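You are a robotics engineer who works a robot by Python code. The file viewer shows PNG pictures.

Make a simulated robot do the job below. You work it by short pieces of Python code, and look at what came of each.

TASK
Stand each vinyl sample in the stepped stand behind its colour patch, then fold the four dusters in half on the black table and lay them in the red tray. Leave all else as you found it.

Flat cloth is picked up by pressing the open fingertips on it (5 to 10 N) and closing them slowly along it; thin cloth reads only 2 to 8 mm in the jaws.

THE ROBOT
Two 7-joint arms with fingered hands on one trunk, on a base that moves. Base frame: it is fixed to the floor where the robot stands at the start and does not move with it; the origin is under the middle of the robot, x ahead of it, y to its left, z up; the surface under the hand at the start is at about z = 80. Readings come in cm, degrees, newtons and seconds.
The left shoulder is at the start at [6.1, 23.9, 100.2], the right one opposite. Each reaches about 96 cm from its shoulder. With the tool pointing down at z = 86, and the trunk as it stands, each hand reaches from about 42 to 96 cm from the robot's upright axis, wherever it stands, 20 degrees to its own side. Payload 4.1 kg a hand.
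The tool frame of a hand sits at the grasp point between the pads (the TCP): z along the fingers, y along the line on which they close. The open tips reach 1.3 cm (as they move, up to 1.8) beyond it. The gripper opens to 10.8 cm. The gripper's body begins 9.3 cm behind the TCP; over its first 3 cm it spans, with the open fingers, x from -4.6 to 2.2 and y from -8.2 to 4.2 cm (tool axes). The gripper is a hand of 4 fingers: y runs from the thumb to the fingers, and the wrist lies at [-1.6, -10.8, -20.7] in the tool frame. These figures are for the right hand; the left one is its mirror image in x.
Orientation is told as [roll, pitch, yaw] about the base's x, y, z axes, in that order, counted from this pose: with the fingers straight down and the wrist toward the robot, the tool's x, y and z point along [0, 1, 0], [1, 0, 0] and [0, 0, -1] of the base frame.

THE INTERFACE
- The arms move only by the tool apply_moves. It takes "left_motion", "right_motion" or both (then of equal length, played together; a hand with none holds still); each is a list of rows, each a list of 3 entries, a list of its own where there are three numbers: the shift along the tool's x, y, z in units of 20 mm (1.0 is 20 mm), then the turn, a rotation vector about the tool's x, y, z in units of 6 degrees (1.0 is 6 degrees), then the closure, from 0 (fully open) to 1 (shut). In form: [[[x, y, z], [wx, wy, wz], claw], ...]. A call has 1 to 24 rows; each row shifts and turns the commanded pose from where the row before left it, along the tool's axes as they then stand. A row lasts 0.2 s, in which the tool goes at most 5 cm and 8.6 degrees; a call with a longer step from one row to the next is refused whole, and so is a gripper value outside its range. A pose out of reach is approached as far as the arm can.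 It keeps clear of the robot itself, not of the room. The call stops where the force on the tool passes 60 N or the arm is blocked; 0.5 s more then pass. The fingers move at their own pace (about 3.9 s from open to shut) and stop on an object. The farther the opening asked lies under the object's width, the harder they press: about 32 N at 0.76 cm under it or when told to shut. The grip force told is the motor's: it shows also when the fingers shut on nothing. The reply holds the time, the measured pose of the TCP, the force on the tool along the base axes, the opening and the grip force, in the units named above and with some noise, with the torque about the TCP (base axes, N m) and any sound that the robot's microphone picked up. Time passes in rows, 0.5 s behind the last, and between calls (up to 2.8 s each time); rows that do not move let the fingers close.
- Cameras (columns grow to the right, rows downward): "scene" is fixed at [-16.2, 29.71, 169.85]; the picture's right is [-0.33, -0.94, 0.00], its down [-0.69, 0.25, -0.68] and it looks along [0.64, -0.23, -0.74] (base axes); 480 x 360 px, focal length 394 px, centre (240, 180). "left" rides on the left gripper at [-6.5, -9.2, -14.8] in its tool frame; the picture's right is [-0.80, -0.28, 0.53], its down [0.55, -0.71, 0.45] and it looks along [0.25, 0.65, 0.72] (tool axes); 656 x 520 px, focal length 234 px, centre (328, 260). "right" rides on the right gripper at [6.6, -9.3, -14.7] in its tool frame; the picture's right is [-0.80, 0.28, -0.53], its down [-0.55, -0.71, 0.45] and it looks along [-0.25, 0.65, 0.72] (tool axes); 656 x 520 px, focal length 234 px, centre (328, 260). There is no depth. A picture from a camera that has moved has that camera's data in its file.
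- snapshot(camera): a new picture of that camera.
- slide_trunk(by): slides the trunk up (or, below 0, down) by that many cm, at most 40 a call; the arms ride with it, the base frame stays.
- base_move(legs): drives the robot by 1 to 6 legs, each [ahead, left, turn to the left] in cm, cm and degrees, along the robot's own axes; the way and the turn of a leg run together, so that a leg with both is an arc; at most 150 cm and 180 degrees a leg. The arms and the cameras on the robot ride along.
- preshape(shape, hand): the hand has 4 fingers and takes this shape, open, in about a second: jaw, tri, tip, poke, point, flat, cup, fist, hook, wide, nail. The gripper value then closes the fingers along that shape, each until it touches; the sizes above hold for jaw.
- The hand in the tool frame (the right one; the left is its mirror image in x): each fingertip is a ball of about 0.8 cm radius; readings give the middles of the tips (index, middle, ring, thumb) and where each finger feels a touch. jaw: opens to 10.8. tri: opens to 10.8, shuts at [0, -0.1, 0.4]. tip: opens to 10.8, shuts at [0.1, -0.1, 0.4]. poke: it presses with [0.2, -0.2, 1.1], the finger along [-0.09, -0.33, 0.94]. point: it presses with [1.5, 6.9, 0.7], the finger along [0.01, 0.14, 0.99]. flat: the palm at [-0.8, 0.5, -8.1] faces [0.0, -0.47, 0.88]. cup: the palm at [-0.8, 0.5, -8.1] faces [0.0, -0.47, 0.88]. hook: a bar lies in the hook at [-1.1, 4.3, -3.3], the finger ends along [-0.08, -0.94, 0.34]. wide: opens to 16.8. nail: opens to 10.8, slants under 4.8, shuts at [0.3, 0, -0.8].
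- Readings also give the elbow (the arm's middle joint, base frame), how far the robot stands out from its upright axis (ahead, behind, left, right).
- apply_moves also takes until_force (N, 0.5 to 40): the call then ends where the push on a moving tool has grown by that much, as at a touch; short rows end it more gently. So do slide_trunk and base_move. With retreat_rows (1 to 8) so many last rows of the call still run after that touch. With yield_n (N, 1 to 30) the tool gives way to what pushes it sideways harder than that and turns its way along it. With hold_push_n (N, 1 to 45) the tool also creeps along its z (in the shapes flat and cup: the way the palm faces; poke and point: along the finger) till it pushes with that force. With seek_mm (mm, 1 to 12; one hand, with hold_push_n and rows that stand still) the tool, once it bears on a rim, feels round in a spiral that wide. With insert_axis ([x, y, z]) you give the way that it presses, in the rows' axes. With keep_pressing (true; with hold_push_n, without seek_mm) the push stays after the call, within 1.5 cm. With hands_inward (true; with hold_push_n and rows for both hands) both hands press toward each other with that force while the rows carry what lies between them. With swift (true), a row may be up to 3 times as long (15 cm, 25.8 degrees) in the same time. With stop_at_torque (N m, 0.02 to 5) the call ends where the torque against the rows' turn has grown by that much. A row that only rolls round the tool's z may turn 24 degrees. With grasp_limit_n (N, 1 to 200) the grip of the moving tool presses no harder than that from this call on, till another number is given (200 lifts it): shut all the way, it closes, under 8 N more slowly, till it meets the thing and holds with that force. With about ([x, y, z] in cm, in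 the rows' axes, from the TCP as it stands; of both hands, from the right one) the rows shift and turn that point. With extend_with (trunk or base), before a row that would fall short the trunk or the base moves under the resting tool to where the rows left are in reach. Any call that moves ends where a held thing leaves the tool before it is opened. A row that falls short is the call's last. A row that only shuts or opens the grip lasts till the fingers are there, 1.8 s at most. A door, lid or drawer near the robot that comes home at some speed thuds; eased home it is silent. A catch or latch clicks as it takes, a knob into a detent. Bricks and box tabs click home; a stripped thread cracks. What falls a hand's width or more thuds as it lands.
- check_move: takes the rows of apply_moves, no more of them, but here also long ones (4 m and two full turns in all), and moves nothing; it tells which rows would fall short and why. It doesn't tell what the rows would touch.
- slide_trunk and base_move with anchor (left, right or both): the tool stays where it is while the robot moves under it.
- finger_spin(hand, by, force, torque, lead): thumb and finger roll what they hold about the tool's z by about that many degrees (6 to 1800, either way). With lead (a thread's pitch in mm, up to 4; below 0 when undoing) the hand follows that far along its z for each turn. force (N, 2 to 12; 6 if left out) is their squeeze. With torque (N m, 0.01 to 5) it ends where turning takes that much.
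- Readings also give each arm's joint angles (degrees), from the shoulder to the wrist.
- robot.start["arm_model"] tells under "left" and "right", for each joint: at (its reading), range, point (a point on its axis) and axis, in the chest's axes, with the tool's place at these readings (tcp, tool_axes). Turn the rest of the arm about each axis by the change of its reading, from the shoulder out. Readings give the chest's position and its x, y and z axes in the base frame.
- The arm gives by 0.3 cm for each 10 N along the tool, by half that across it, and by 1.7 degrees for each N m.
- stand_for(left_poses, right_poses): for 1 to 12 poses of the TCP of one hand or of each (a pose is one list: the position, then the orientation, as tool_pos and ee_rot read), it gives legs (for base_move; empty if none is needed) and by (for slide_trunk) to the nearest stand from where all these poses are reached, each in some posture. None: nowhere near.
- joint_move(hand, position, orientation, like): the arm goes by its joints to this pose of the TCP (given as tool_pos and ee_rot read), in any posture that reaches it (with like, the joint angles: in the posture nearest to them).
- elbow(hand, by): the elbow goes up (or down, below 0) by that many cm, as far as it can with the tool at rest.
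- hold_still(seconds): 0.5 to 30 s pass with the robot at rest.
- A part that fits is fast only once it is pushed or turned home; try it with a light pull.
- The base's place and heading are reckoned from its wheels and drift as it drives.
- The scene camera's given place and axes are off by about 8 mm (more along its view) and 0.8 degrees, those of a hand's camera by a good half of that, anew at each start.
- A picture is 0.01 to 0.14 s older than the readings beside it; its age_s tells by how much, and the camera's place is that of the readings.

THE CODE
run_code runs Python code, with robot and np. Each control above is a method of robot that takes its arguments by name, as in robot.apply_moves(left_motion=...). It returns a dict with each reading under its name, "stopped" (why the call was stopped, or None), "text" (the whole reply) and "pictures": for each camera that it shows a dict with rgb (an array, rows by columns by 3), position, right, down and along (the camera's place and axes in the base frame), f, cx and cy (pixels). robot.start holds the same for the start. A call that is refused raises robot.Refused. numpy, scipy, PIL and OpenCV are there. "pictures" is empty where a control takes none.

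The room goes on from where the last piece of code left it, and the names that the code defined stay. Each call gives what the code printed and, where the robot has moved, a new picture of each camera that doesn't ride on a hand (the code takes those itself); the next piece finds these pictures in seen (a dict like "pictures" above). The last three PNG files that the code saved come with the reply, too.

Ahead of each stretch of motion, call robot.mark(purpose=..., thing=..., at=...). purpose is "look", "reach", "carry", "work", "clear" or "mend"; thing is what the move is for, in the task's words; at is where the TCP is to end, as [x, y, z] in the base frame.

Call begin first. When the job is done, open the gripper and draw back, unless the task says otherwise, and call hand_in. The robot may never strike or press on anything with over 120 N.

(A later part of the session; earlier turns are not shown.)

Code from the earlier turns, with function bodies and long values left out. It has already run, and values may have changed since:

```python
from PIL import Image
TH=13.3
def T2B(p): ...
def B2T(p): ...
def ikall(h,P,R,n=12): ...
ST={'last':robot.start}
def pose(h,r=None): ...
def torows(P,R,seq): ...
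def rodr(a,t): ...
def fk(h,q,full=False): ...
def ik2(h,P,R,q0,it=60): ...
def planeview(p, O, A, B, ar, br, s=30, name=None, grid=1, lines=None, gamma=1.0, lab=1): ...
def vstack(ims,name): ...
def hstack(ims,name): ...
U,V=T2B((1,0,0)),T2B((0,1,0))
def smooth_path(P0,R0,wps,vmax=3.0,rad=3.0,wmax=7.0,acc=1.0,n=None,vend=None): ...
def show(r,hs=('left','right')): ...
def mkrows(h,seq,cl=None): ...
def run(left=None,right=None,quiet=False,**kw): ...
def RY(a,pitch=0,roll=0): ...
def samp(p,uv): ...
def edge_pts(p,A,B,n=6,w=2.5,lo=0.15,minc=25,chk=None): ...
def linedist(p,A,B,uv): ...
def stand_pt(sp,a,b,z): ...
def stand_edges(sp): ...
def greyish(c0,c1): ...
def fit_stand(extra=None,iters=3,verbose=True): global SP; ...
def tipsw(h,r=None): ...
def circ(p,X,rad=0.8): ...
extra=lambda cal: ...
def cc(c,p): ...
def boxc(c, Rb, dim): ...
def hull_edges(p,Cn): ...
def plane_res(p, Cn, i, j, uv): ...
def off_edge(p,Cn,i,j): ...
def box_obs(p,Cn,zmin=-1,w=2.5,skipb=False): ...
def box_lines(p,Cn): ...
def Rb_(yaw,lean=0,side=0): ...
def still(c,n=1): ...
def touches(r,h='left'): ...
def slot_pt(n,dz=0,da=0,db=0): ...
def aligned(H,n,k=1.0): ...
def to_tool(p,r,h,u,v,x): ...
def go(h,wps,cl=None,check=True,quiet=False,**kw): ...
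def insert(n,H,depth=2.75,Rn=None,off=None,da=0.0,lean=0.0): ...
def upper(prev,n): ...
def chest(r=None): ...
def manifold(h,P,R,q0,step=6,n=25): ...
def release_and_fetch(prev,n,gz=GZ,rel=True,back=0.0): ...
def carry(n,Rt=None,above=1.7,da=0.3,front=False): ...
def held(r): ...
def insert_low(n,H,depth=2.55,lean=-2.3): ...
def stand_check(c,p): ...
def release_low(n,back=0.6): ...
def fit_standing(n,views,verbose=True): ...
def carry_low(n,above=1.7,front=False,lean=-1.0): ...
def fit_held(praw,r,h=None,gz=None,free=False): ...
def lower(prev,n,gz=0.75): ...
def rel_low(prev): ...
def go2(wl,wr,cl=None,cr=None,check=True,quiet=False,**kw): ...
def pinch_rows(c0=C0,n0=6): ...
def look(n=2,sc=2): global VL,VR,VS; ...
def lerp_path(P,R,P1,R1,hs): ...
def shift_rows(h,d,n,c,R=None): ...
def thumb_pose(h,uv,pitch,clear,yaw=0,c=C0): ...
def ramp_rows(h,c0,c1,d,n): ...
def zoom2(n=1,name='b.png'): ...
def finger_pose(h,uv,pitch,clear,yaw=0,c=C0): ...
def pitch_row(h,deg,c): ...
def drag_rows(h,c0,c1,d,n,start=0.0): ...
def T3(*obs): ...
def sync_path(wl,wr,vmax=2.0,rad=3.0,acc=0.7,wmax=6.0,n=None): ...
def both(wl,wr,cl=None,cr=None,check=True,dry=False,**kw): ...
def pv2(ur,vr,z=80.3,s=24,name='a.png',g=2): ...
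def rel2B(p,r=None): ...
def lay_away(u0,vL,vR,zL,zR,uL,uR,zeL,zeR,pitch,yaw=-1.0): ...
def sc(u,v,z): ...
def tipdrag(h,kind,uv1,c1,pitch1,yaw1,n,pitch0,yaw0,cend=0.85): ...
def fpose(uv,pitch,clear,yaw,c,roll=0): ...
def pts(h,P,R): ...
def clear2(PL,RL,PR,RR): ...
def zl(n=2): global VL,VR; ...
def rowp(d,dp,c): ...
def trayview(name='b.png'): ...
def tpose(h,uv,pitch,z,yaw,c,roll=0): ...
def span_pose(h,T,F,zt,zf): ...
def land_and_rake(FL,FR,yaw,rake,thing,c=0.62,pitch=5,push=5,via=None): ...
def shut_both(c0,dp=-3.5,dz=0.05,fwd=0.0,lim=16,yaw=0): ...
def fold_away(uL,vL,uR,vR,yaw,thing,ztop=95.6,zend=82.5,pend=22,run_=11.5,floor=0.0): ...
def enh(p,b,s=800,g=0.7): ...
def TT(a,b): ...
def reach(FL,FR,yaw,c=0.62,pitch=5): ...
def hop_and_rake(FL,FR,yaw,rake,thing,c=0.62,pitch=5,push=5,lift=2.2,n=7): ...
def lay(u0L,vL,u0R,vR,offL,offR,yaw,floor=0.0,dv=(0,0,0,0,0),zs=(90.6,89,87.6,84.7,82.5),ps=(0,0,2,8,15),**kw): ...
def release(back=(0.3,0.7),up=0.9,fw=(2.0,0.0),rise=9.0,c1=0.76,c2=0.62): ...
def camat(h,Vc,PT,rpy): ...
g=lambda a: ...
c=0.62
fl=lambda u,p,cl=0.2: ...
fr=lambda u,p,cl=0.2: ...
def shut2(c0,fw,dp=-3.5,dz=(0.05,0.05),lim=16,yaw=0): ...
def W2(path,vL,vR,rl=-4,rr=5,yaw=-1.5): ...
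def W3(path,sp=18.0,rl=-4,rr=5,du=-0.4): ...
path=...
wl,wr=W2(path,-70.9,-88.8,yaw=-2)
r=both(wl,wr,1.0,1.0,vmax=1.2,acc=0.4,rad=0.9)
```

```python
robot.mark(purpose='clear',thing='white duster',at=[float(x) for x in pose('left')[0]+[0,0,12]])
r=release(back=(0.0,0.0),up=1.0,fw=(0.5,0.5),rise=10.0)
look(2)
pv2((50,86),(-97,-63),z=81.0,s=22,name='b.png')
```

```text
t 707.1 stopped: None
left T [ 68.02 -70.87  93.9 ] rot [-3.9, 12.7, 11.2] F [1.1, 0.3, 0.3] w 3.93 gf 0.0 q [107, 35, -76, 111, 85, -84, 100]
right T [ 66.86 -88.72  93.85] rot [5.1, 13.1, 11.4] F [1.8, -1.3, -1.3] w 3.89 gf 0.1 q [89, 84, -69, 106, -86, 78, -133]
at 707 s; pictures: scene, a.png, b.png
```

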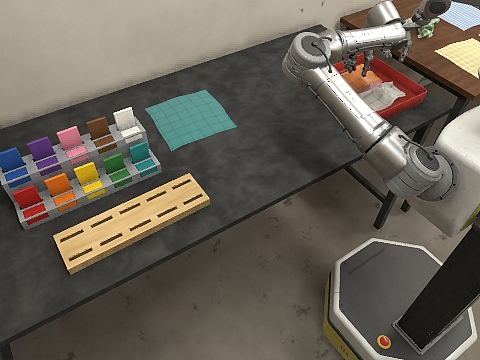

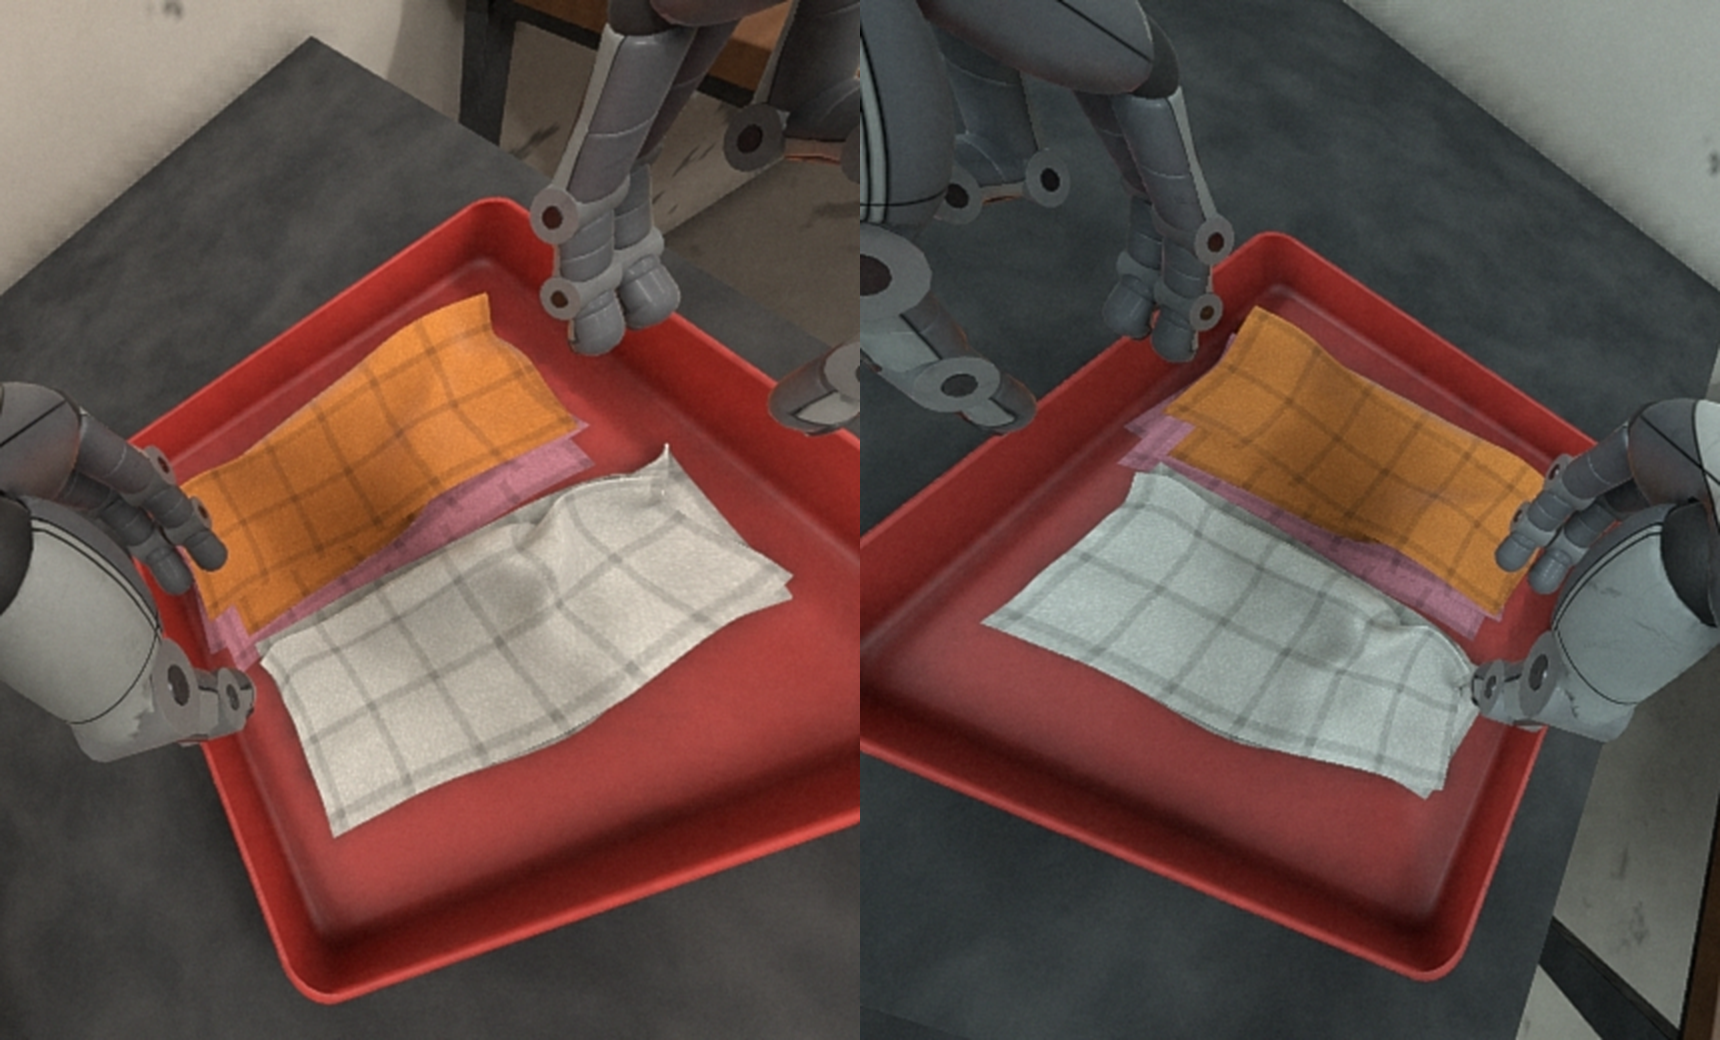

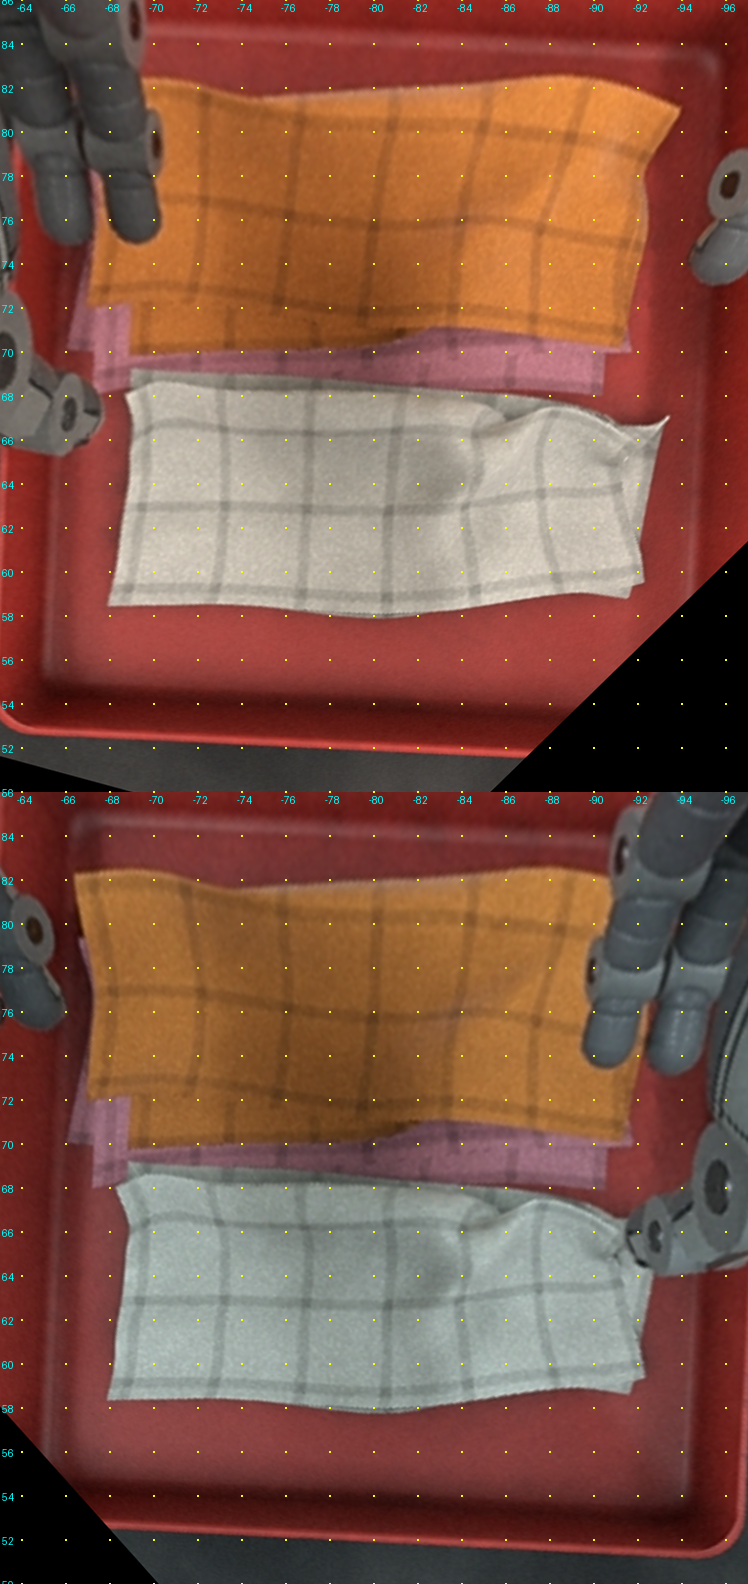

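```python
r=ST['last']
print(TH,[k for k in r.keys() if k not in('text','pictures')])
print(r['text'][-1500:])
pl=np.array([[float(x) for x in T2B([u,v,0])] for u,v in [(81.3,-3.2),(79.8,-27.8),(107,-5.3),(105,-30)]])
planeview(VS,(0,0,80.3),U,V,(70,114),(-36,4),18,None,2).save('b.png')
```

```text
13.3 ['stopped', 'time_s', 'left_tool_pos', 'left_ee_rot', 'left_wrist_force', 'left_wrist_torque', 'left_grip_width', 'left_grip_force', 'left_shape', 'left_fingertips', 'left_joint angles', 'left_elbow', 'right_tool_pos', 'right_ee_rot', 'right_wrist_force', 'right_wrist_torque', 'right_grip_width', 'right_grip_force', 'right_shape', 'right_fingertips', 'right_joint angles', 'right_elbow', "left joints allow a turn about the tool's z of", "right joints allow a turn about the tool's z of", 'trunk travel left (down, up)', 'robot x, y, heading', 'stands out', 'chest position', 'chest axes']
time_s: 707.1
left_tool_pos: [82.5, -53.32, 93.9]
left_ee_rot: [-3.9, 12.7, 11.2]
left_wrist_force: [1.1, 0.3, 0.3]
left_wrist_torque: [-0.17, 0.26, -0.07]
left_grip_width: 3.93
left_grip_force: 0.0
left_shape: tri
left_fingertips: [[-0.93, 2.86, 0.44], [0.94, 2.73, 0.4], [2.73, -0.81, -5.95], [0.14, -2.76, 0.29]]
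left_joint angles: [106.9, 34.9, -76.3, 110.7, 85.1, -84.0, 100.3]
left_elbow: [63.6, -19.2, 116.1]
right_tool_pos: [85.48, -70.96, 93.85]
right_ee_rot: [5.1, 13.1, 11.4]
right_wrist_force: [1.8, -1.3, -1.3]
right_wrist_torque: [0.2, 0.24, -0.02]
right_grip_width: 3.89
right_grip_force: 0.1
right_shape: tri
right_fingertips: [[0.92, 2.82, 0.41], [-0.88, 2.73, 0.37], [-2.66, -0.78, -6.03], [-0.21, -2.83, 0.34]]
right_joint angles: [88.8, 83.6, -68.8, 106.1, -85.7, 77.6, -132.8]
right_elbow: [64.2, -104.5, 112.6]
left joints allow a turn about the tool's z of: [160.0, -60.0]
right joints allow a turn about the tool's z of: [330.0, -30.0]
trunk travel left (down, up): [-50.5, 43.5]
robot x, y, heading: [26.05, -55.96, 12.0]
stands out: [63.0, 29.0, 34.0, 63.0]
chest position: [26.33, -56.06, 99.78]
chest axes: [[0.9775, 0.2109, -0.0042], [-0.2109, 0.9775, 0.0016], [0.0044, -0.0007, 1.0]]
at 707 s; pictures: b.png
```

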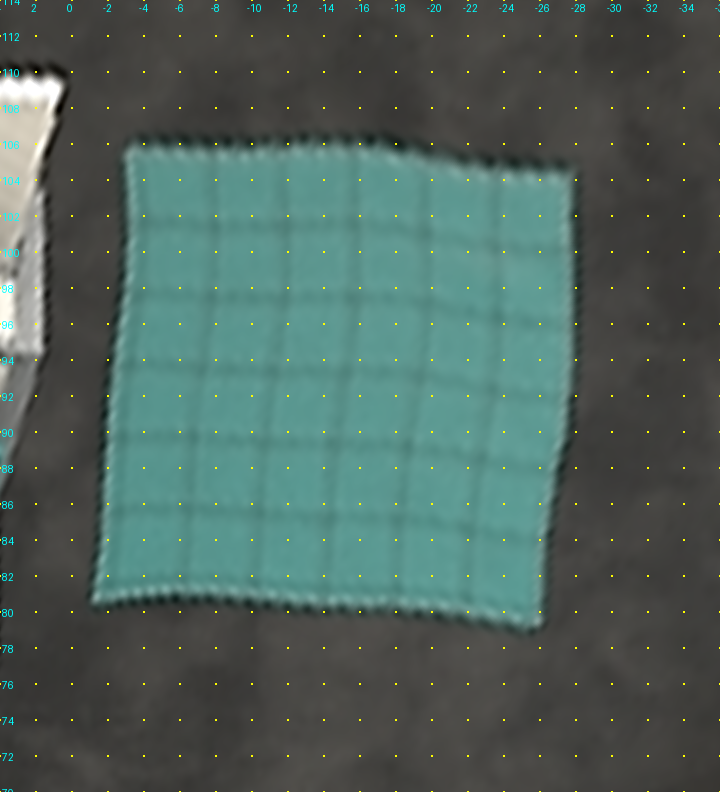

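```python
robot.mark(purpose='reach',thing='teal duster',at=[float(x) for x in T2B([72,-27,93.9])])
r=robot.base_move(legs=[[3,44,0]]); ST['last']=r
print(r['stopped'],r['robot x, y, heading'],[B2T(pose(h)[0]).round(1) for h in ('left','right')])
look(2)
pv2((72,114),(-36,8),z=80.3,s=17,name='b.png')
```

```text
None [20.12, -12.32, 11.6] [array([ 72.2, -27.9,  93.9]), array([ 70.8, -45.8,  93.9])]
at 710 s; pictures: scene, a.png, b.png
```

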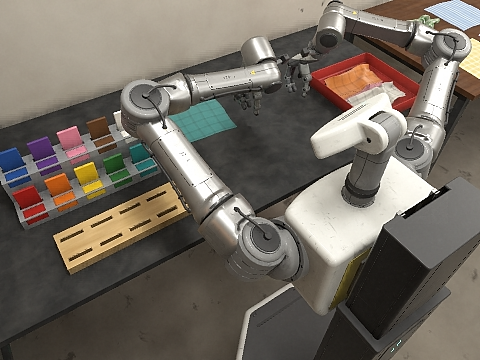

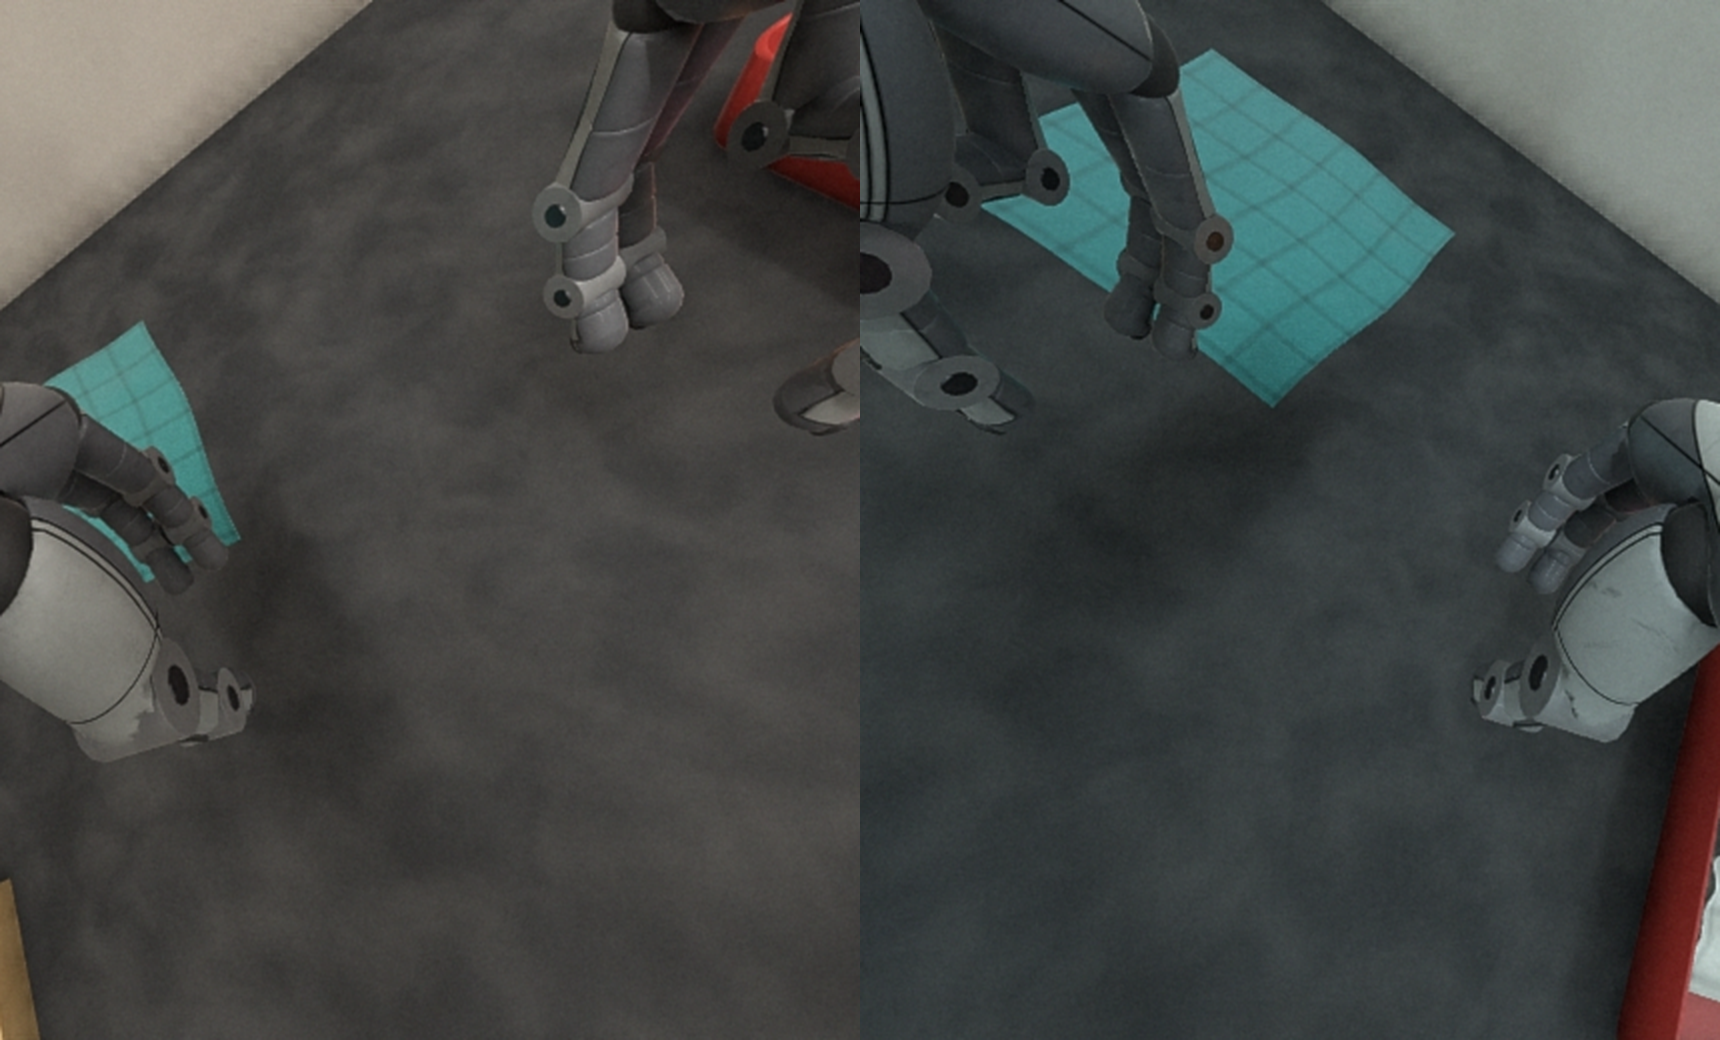

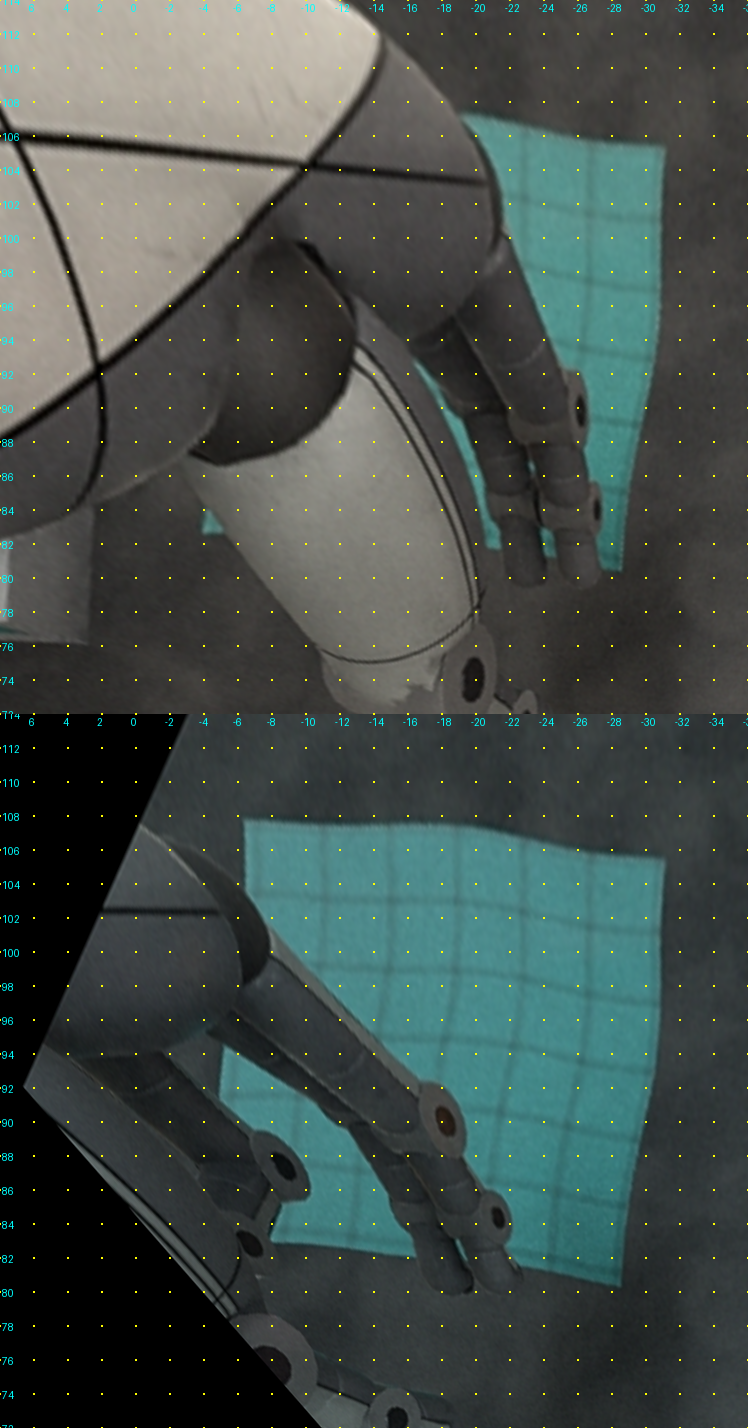

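```python
yt=-5.3
FL,FR=(98.7,-8.1),(96.5,-28.3)
Pl,Rl=fpose(FL,5,0.2,yt,c);Pr,Rr_=fpose(FR,5,0.2,yt,c)
print(robot.check_move(left_motion=mkrows('left',[(Pl,Rl)],c),right_motion=mkrows('right',[(Pr,Rr_)],c))['text'])
wl=[(Pl+[0,0,8]-2*U,Rl)];wr=[(Pr+[0,0,8]-2*U,Rr_)]
print(clear2(*wl[0],*wr[0]))
robot.mark(purpose='reach',thing='teal duster',at=[float(x) for x in wl[0][0]])
r=both(wl,wr,c,c,vmax=3.2,acc=0.7)
look(3)
pv2((76,112),(-36,2),z=80.3,s=22,name='b.png')
```

```text
every row is in reach
left fingertips at the last pose, as now bent (base frame): [[98.0, 13.9, 81.0], [97.8, 15.7, 81.0], [94.5, 17.1, 87.7], [92.3, 14.2, 81.6]]
right fingertips at the last pose, as now bent (base frame): [[100.3, -4.5, 81.0], [100.5, -6.3, 81.0], [97.8, -8.5, 87.7], [94.9, -6.3, 81.6]]
(1.5, 'cam', 'cam')
t 713.6 stopped: None
left T [93.95 -7.77 89.6 ] rot [-0.3, 5.2, 8.2] F [-0.6, -0.2, -2.2] w 3.96 gf 0.1 q [95, 48, -82, 90, 74, -69, 63]
right T [ 91.72 -28.03  89.67] rot [-0.1, 5.0, 7.8] F [0.7, -0.6, -1.9] w 3.96 gf 0.0 q [95, 43, -75, 68, -104, 75, -129]
at 714 s; pictures: scene, a.png, b.png
```

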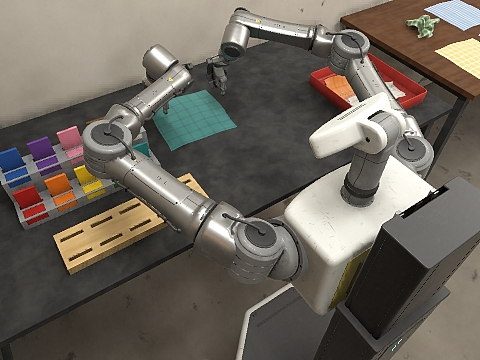

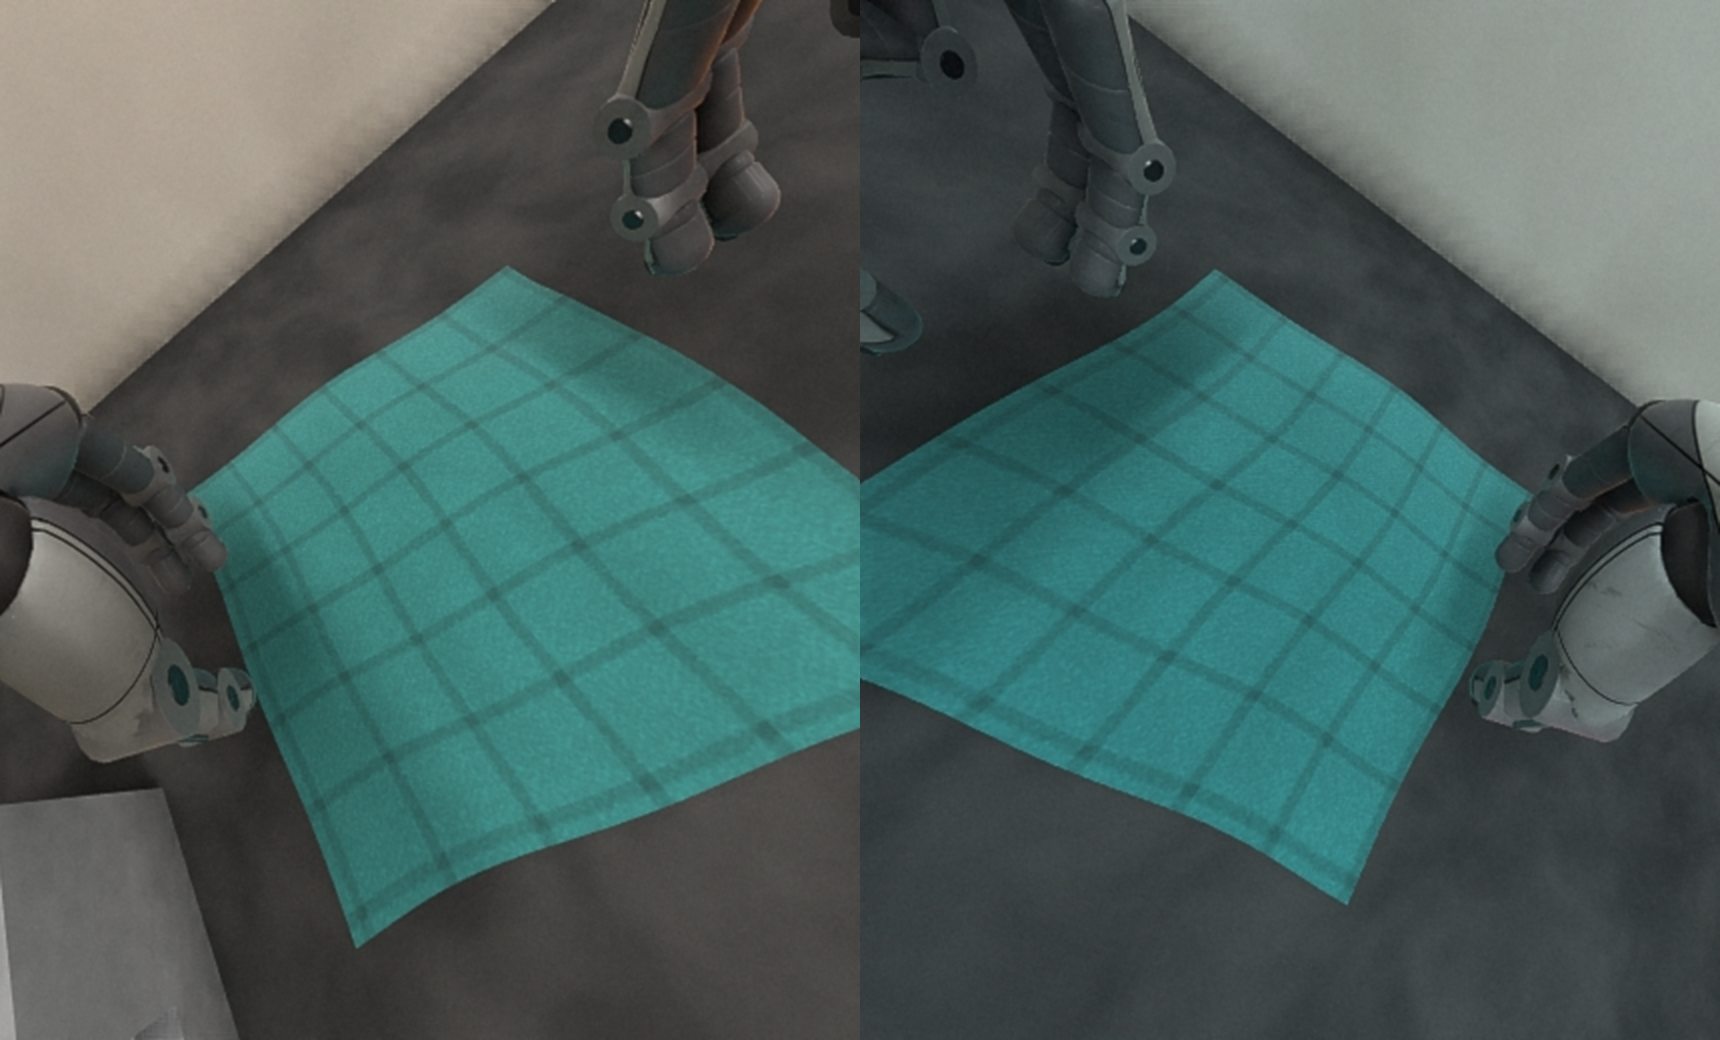

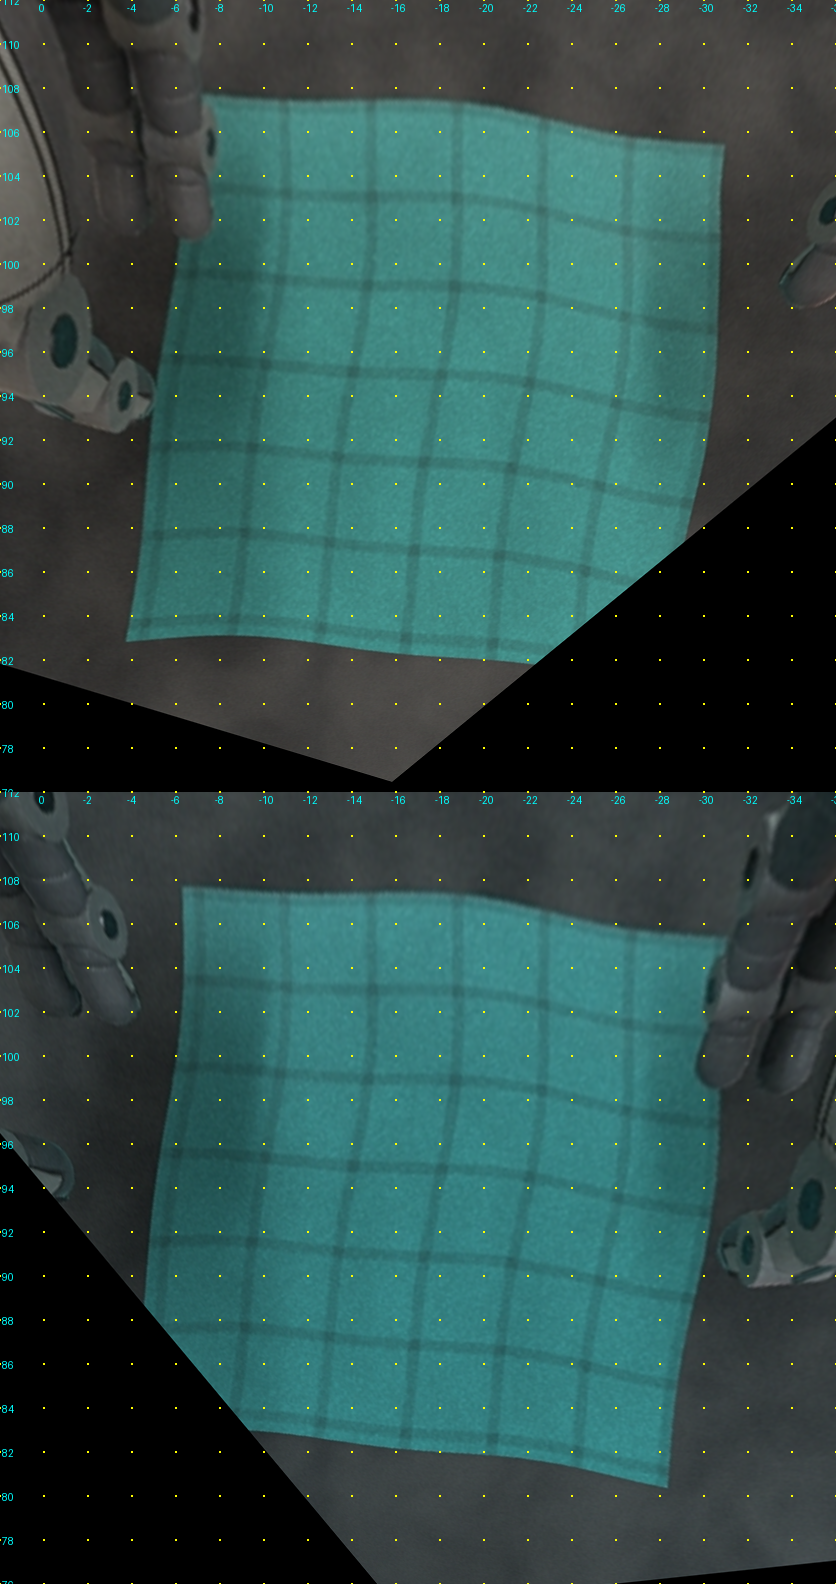

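```python
FL,FR=(99.0,-7.95),(96.8,-27.9)
r=land_and_rake(FL,FR,yt,3.0,'teal duster')
look(2)
pv2((76,112),(-36,2),z=80.3,s=22,name='b.png')
```

```text
t 716.4 stopped: None
left T [96.24 -7.77 81.74] rot [0.2, 5.0, 7.8] F [-1.6, -1.2, 0.8] w 3.96 gf 0.0 q [89, 44, -85, 85, 69, -63, 63]
right T [ 94.01 -27.65  81.61] rot [-0.2, 5.1, 8.3] F [-0.7, -0.2, -0.9] w 3.99 gf 0.0 q [90, 39, -77, 64, -108, 69, -129]
t 719.5 stopped: None
left T [93.34 -7.52 81.51] rot [0.1, 4.1, 7.7] F [3.8, 3.3, 7.2] w 4.12 gf 0.1 q [88, 47, -85, 93, 65, -64, 69]
right T [ 91.09 -27.47  81.55] rot [-0.2, 4.6, 8.3] F [2.9, -0.3, 5.0] w 4.16 gf 0.1 q [90, 42, -77, 72, -109, 70, -123]
[[-0.91, 2.39, 0.34], [0.89, 3.06, 0.45], [2.73, -0.81, -5.95], [0.22, -2.9, 0.35]] [[0.97, 2.73, 0.43], [-0.91, 3.02, 0.42], [-2.66, -0.78, -6.03], [-0.21, -2.83, 0.34]]
at 719 s; pictures: scene, a.png, b.png
```

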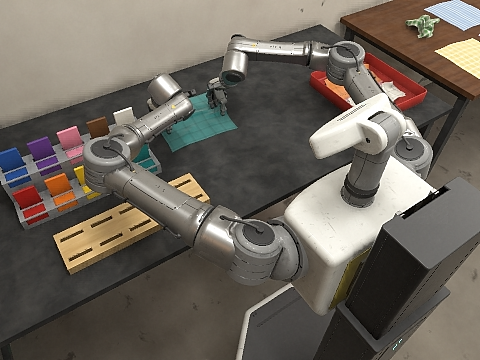

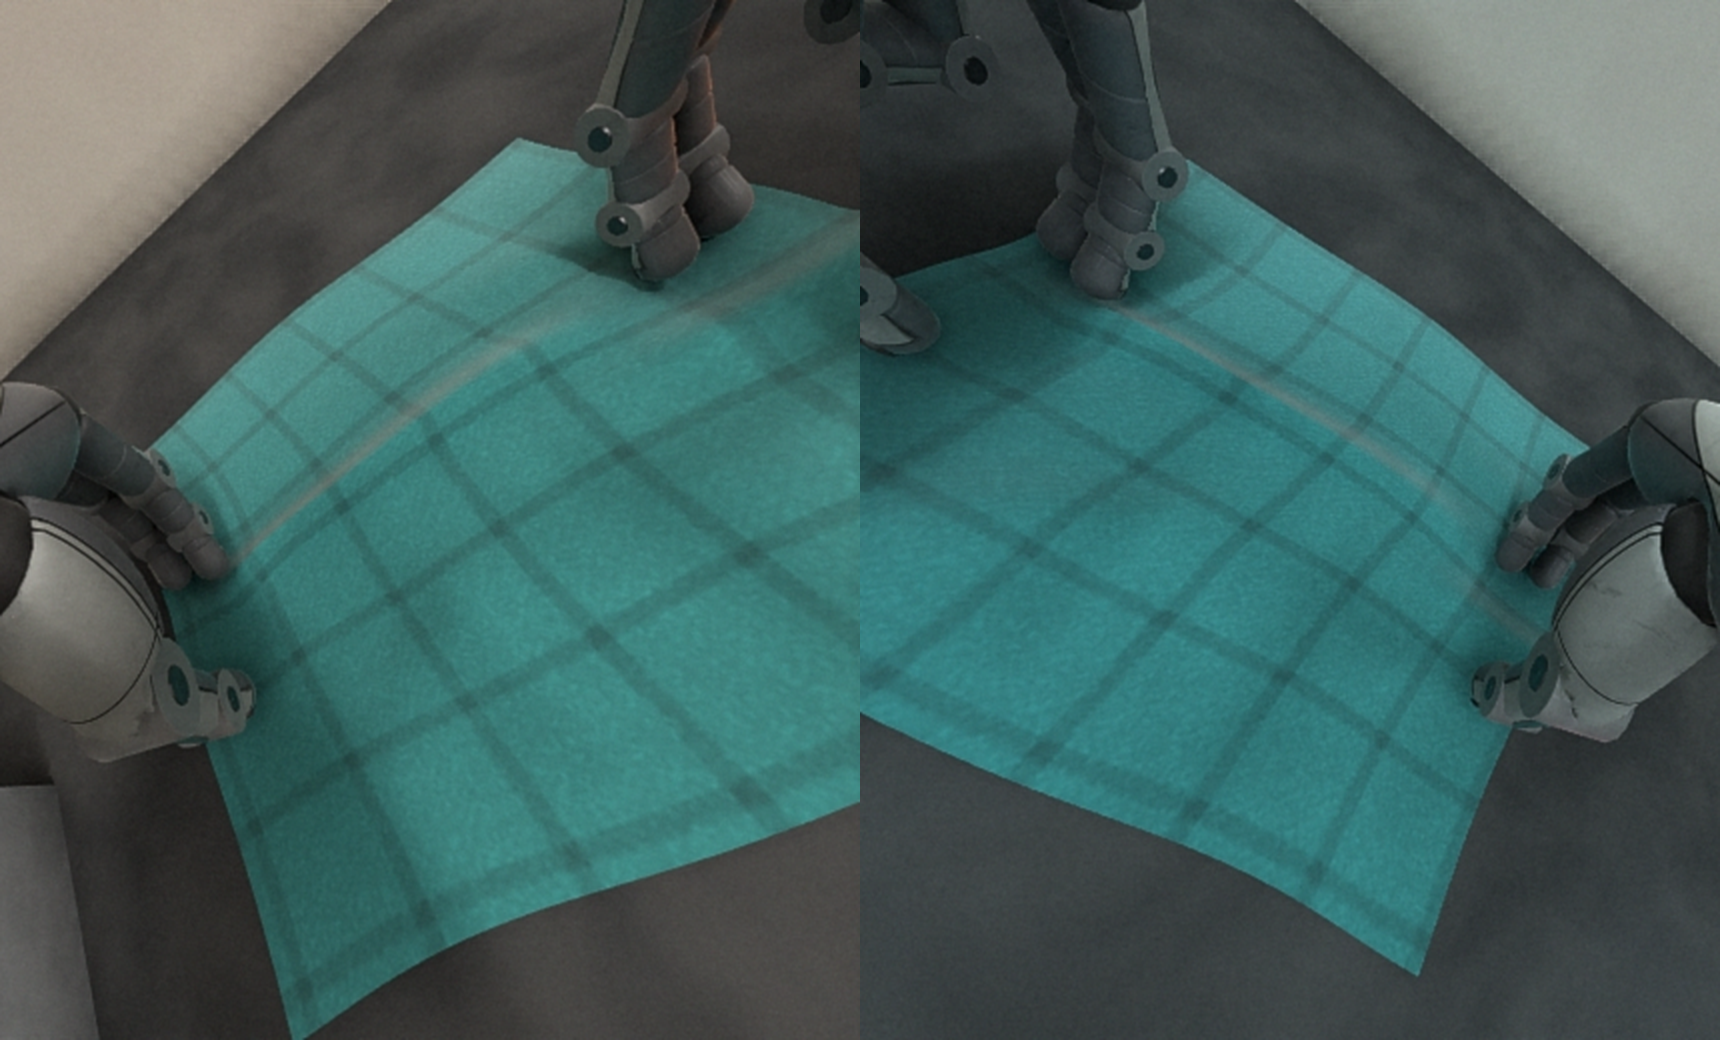

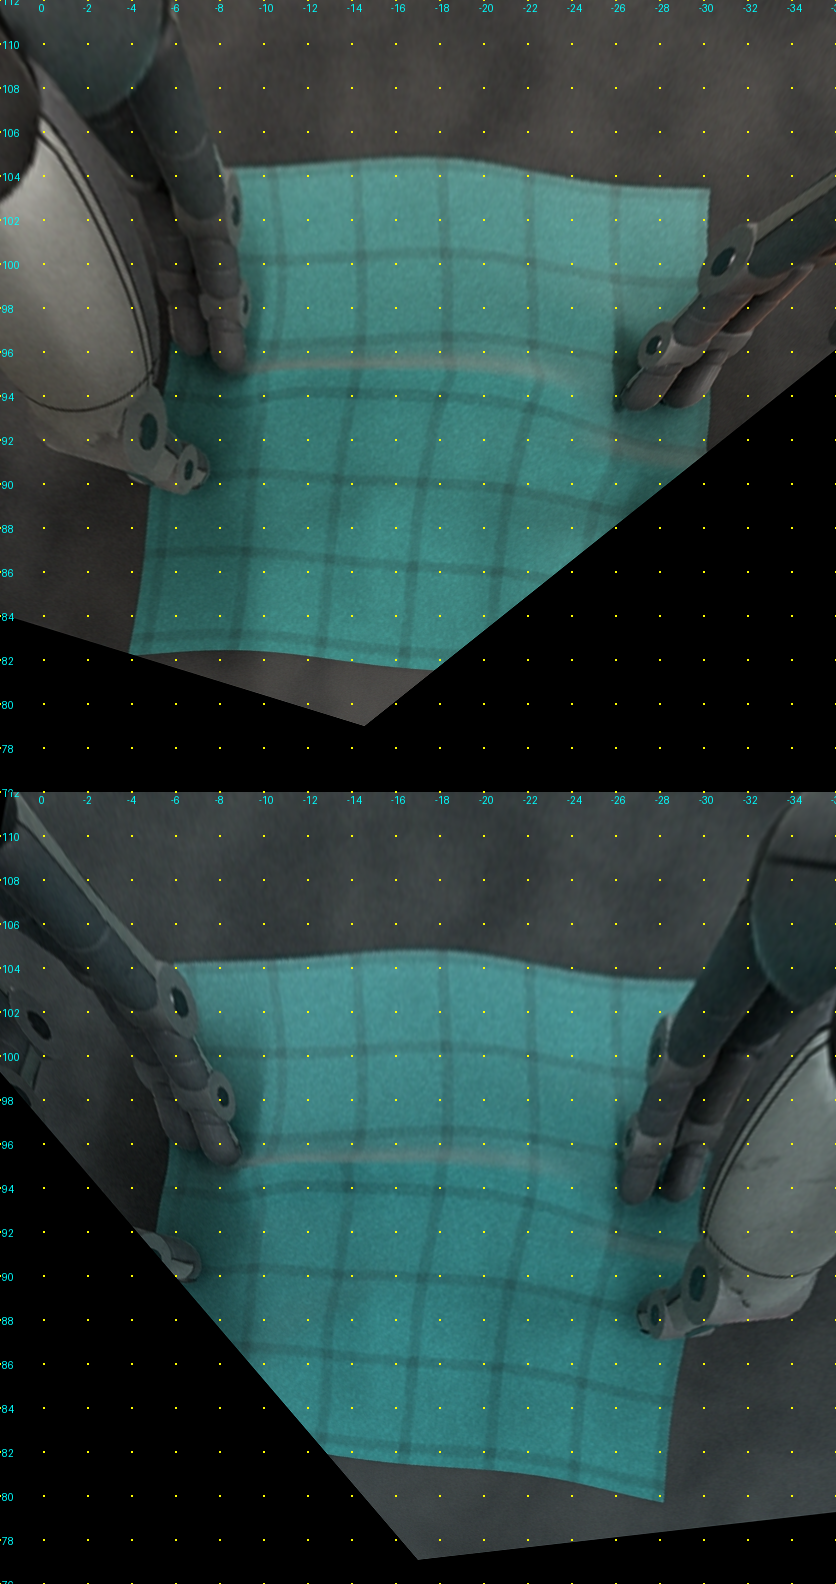

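```python
pairs=[((262,578),(1088,335)),((340,508),(1230,398)),((432,437),(1338,457)),((545,365),(1415,520)),((297,660),(1010,388)),((392,602),(1135,470)),((622,453),(1352,583)),((503,533),(1255,527)),((330,483),(1260,382)),((420,413),(1362,440)),((525,343),(1432,500))]
for a,b in pairs:
    p,e=TT(a,b); print(np.round(p,1),np.round(np.abs(e).max(),1))
hstack([Image.fromarray(VR['rgb'].astype(np.uint8)).crop((0,70,176,230)).resize((880,800),Image.LANCZOS),Image.fromarray(VL['rgb'].astype(np.uint8)).crop((480,70,656,230)).resize((880,800),Image.LANCZOS)],'c.png')
im=np.array(Image.open('c.png')).astype(float); im=255*(im/255)**0.6; im=np.clip((im-50)*1.7,0,255); Image.fromarray(im.astype(np.uint8)).save('c.png')
for h in ('left','right'):
    P,R=pose(h); print(h,[B2T(P+R@np.array(t)).round(1) for t in ST['last'][h+'_fingertips']])
```

```text
[ 92.8 -10.2  81.8] 2.0
[ 94.1 -13.9  80.4] 0.3
[ 94.4 -18.2  79.9] 0.2
[ 93.5 -22.2  80.3] 1.7
[90.4 -9.4 80.6] 0.5
[ 90.2 -13.2  79.8] 1.4
[ 89.8 -21.2  80.2] 0.8
[ 90.  -17.2  80. ] 0.5
[ 95.4 -14.3  80.4] 0.5
[ 95.6 -18.7  80. ] 1.1
[ 94.6 -22.5  80.4] 1.1
left [array([95.6, -8.7, 81. ]), array([96.4, -6.9, 80.8]), array([93.2, -4.8, 87.5]), array([90.5, -7. , 81.4])]
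right [array([ 93.9, -26.7,  80.9]), array([ 94. , -28.6,  80.9]), array([ 90.6, -30.1,  87.6]), array([ 88.2, -27.4,  81.4])]
at 719 s; pictures: c.png
```

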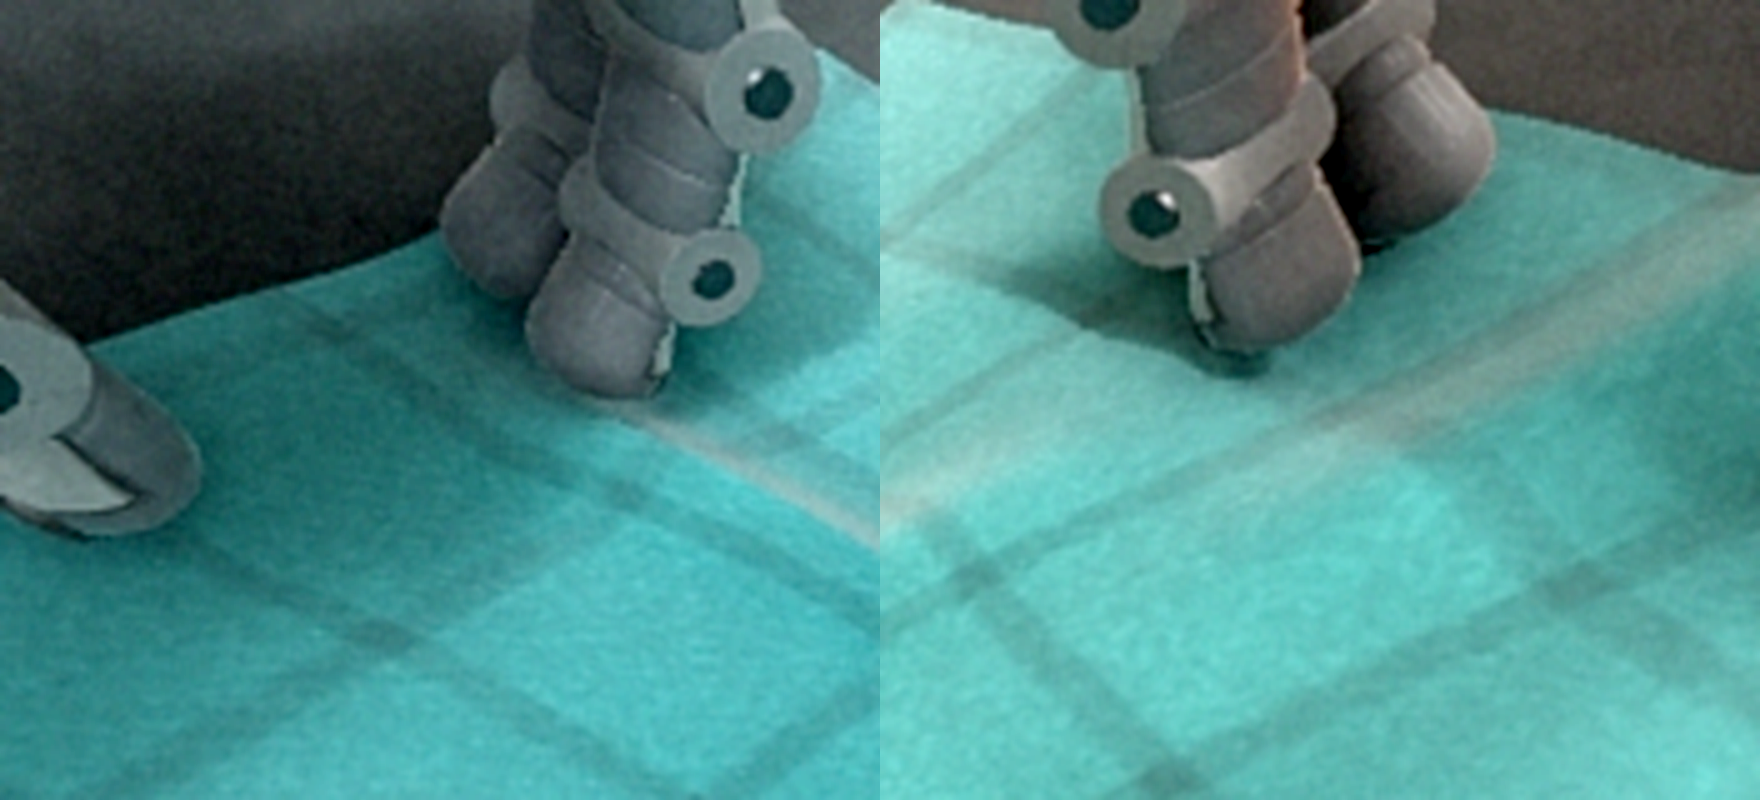

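```python
look(6)
pv2((86,102),(-32,-3),z=80.3,s=56,name='b.png',g=2)
im=np.array(Image.open('b.png').convert('RGB')).astype(float)
from scipy.ndimage import gaussian_filter as gfl
g_=im[...,1]; n_=gfl(g_,2)/(gfl(g_,40)+1); out=np.clip(128+(n_-1)*700,0,255)
Image.fromarray(out.astype(np.uint8)).save('c.png')
```

```text
at 719 s; pictures: a.png, b.png, c.png
```

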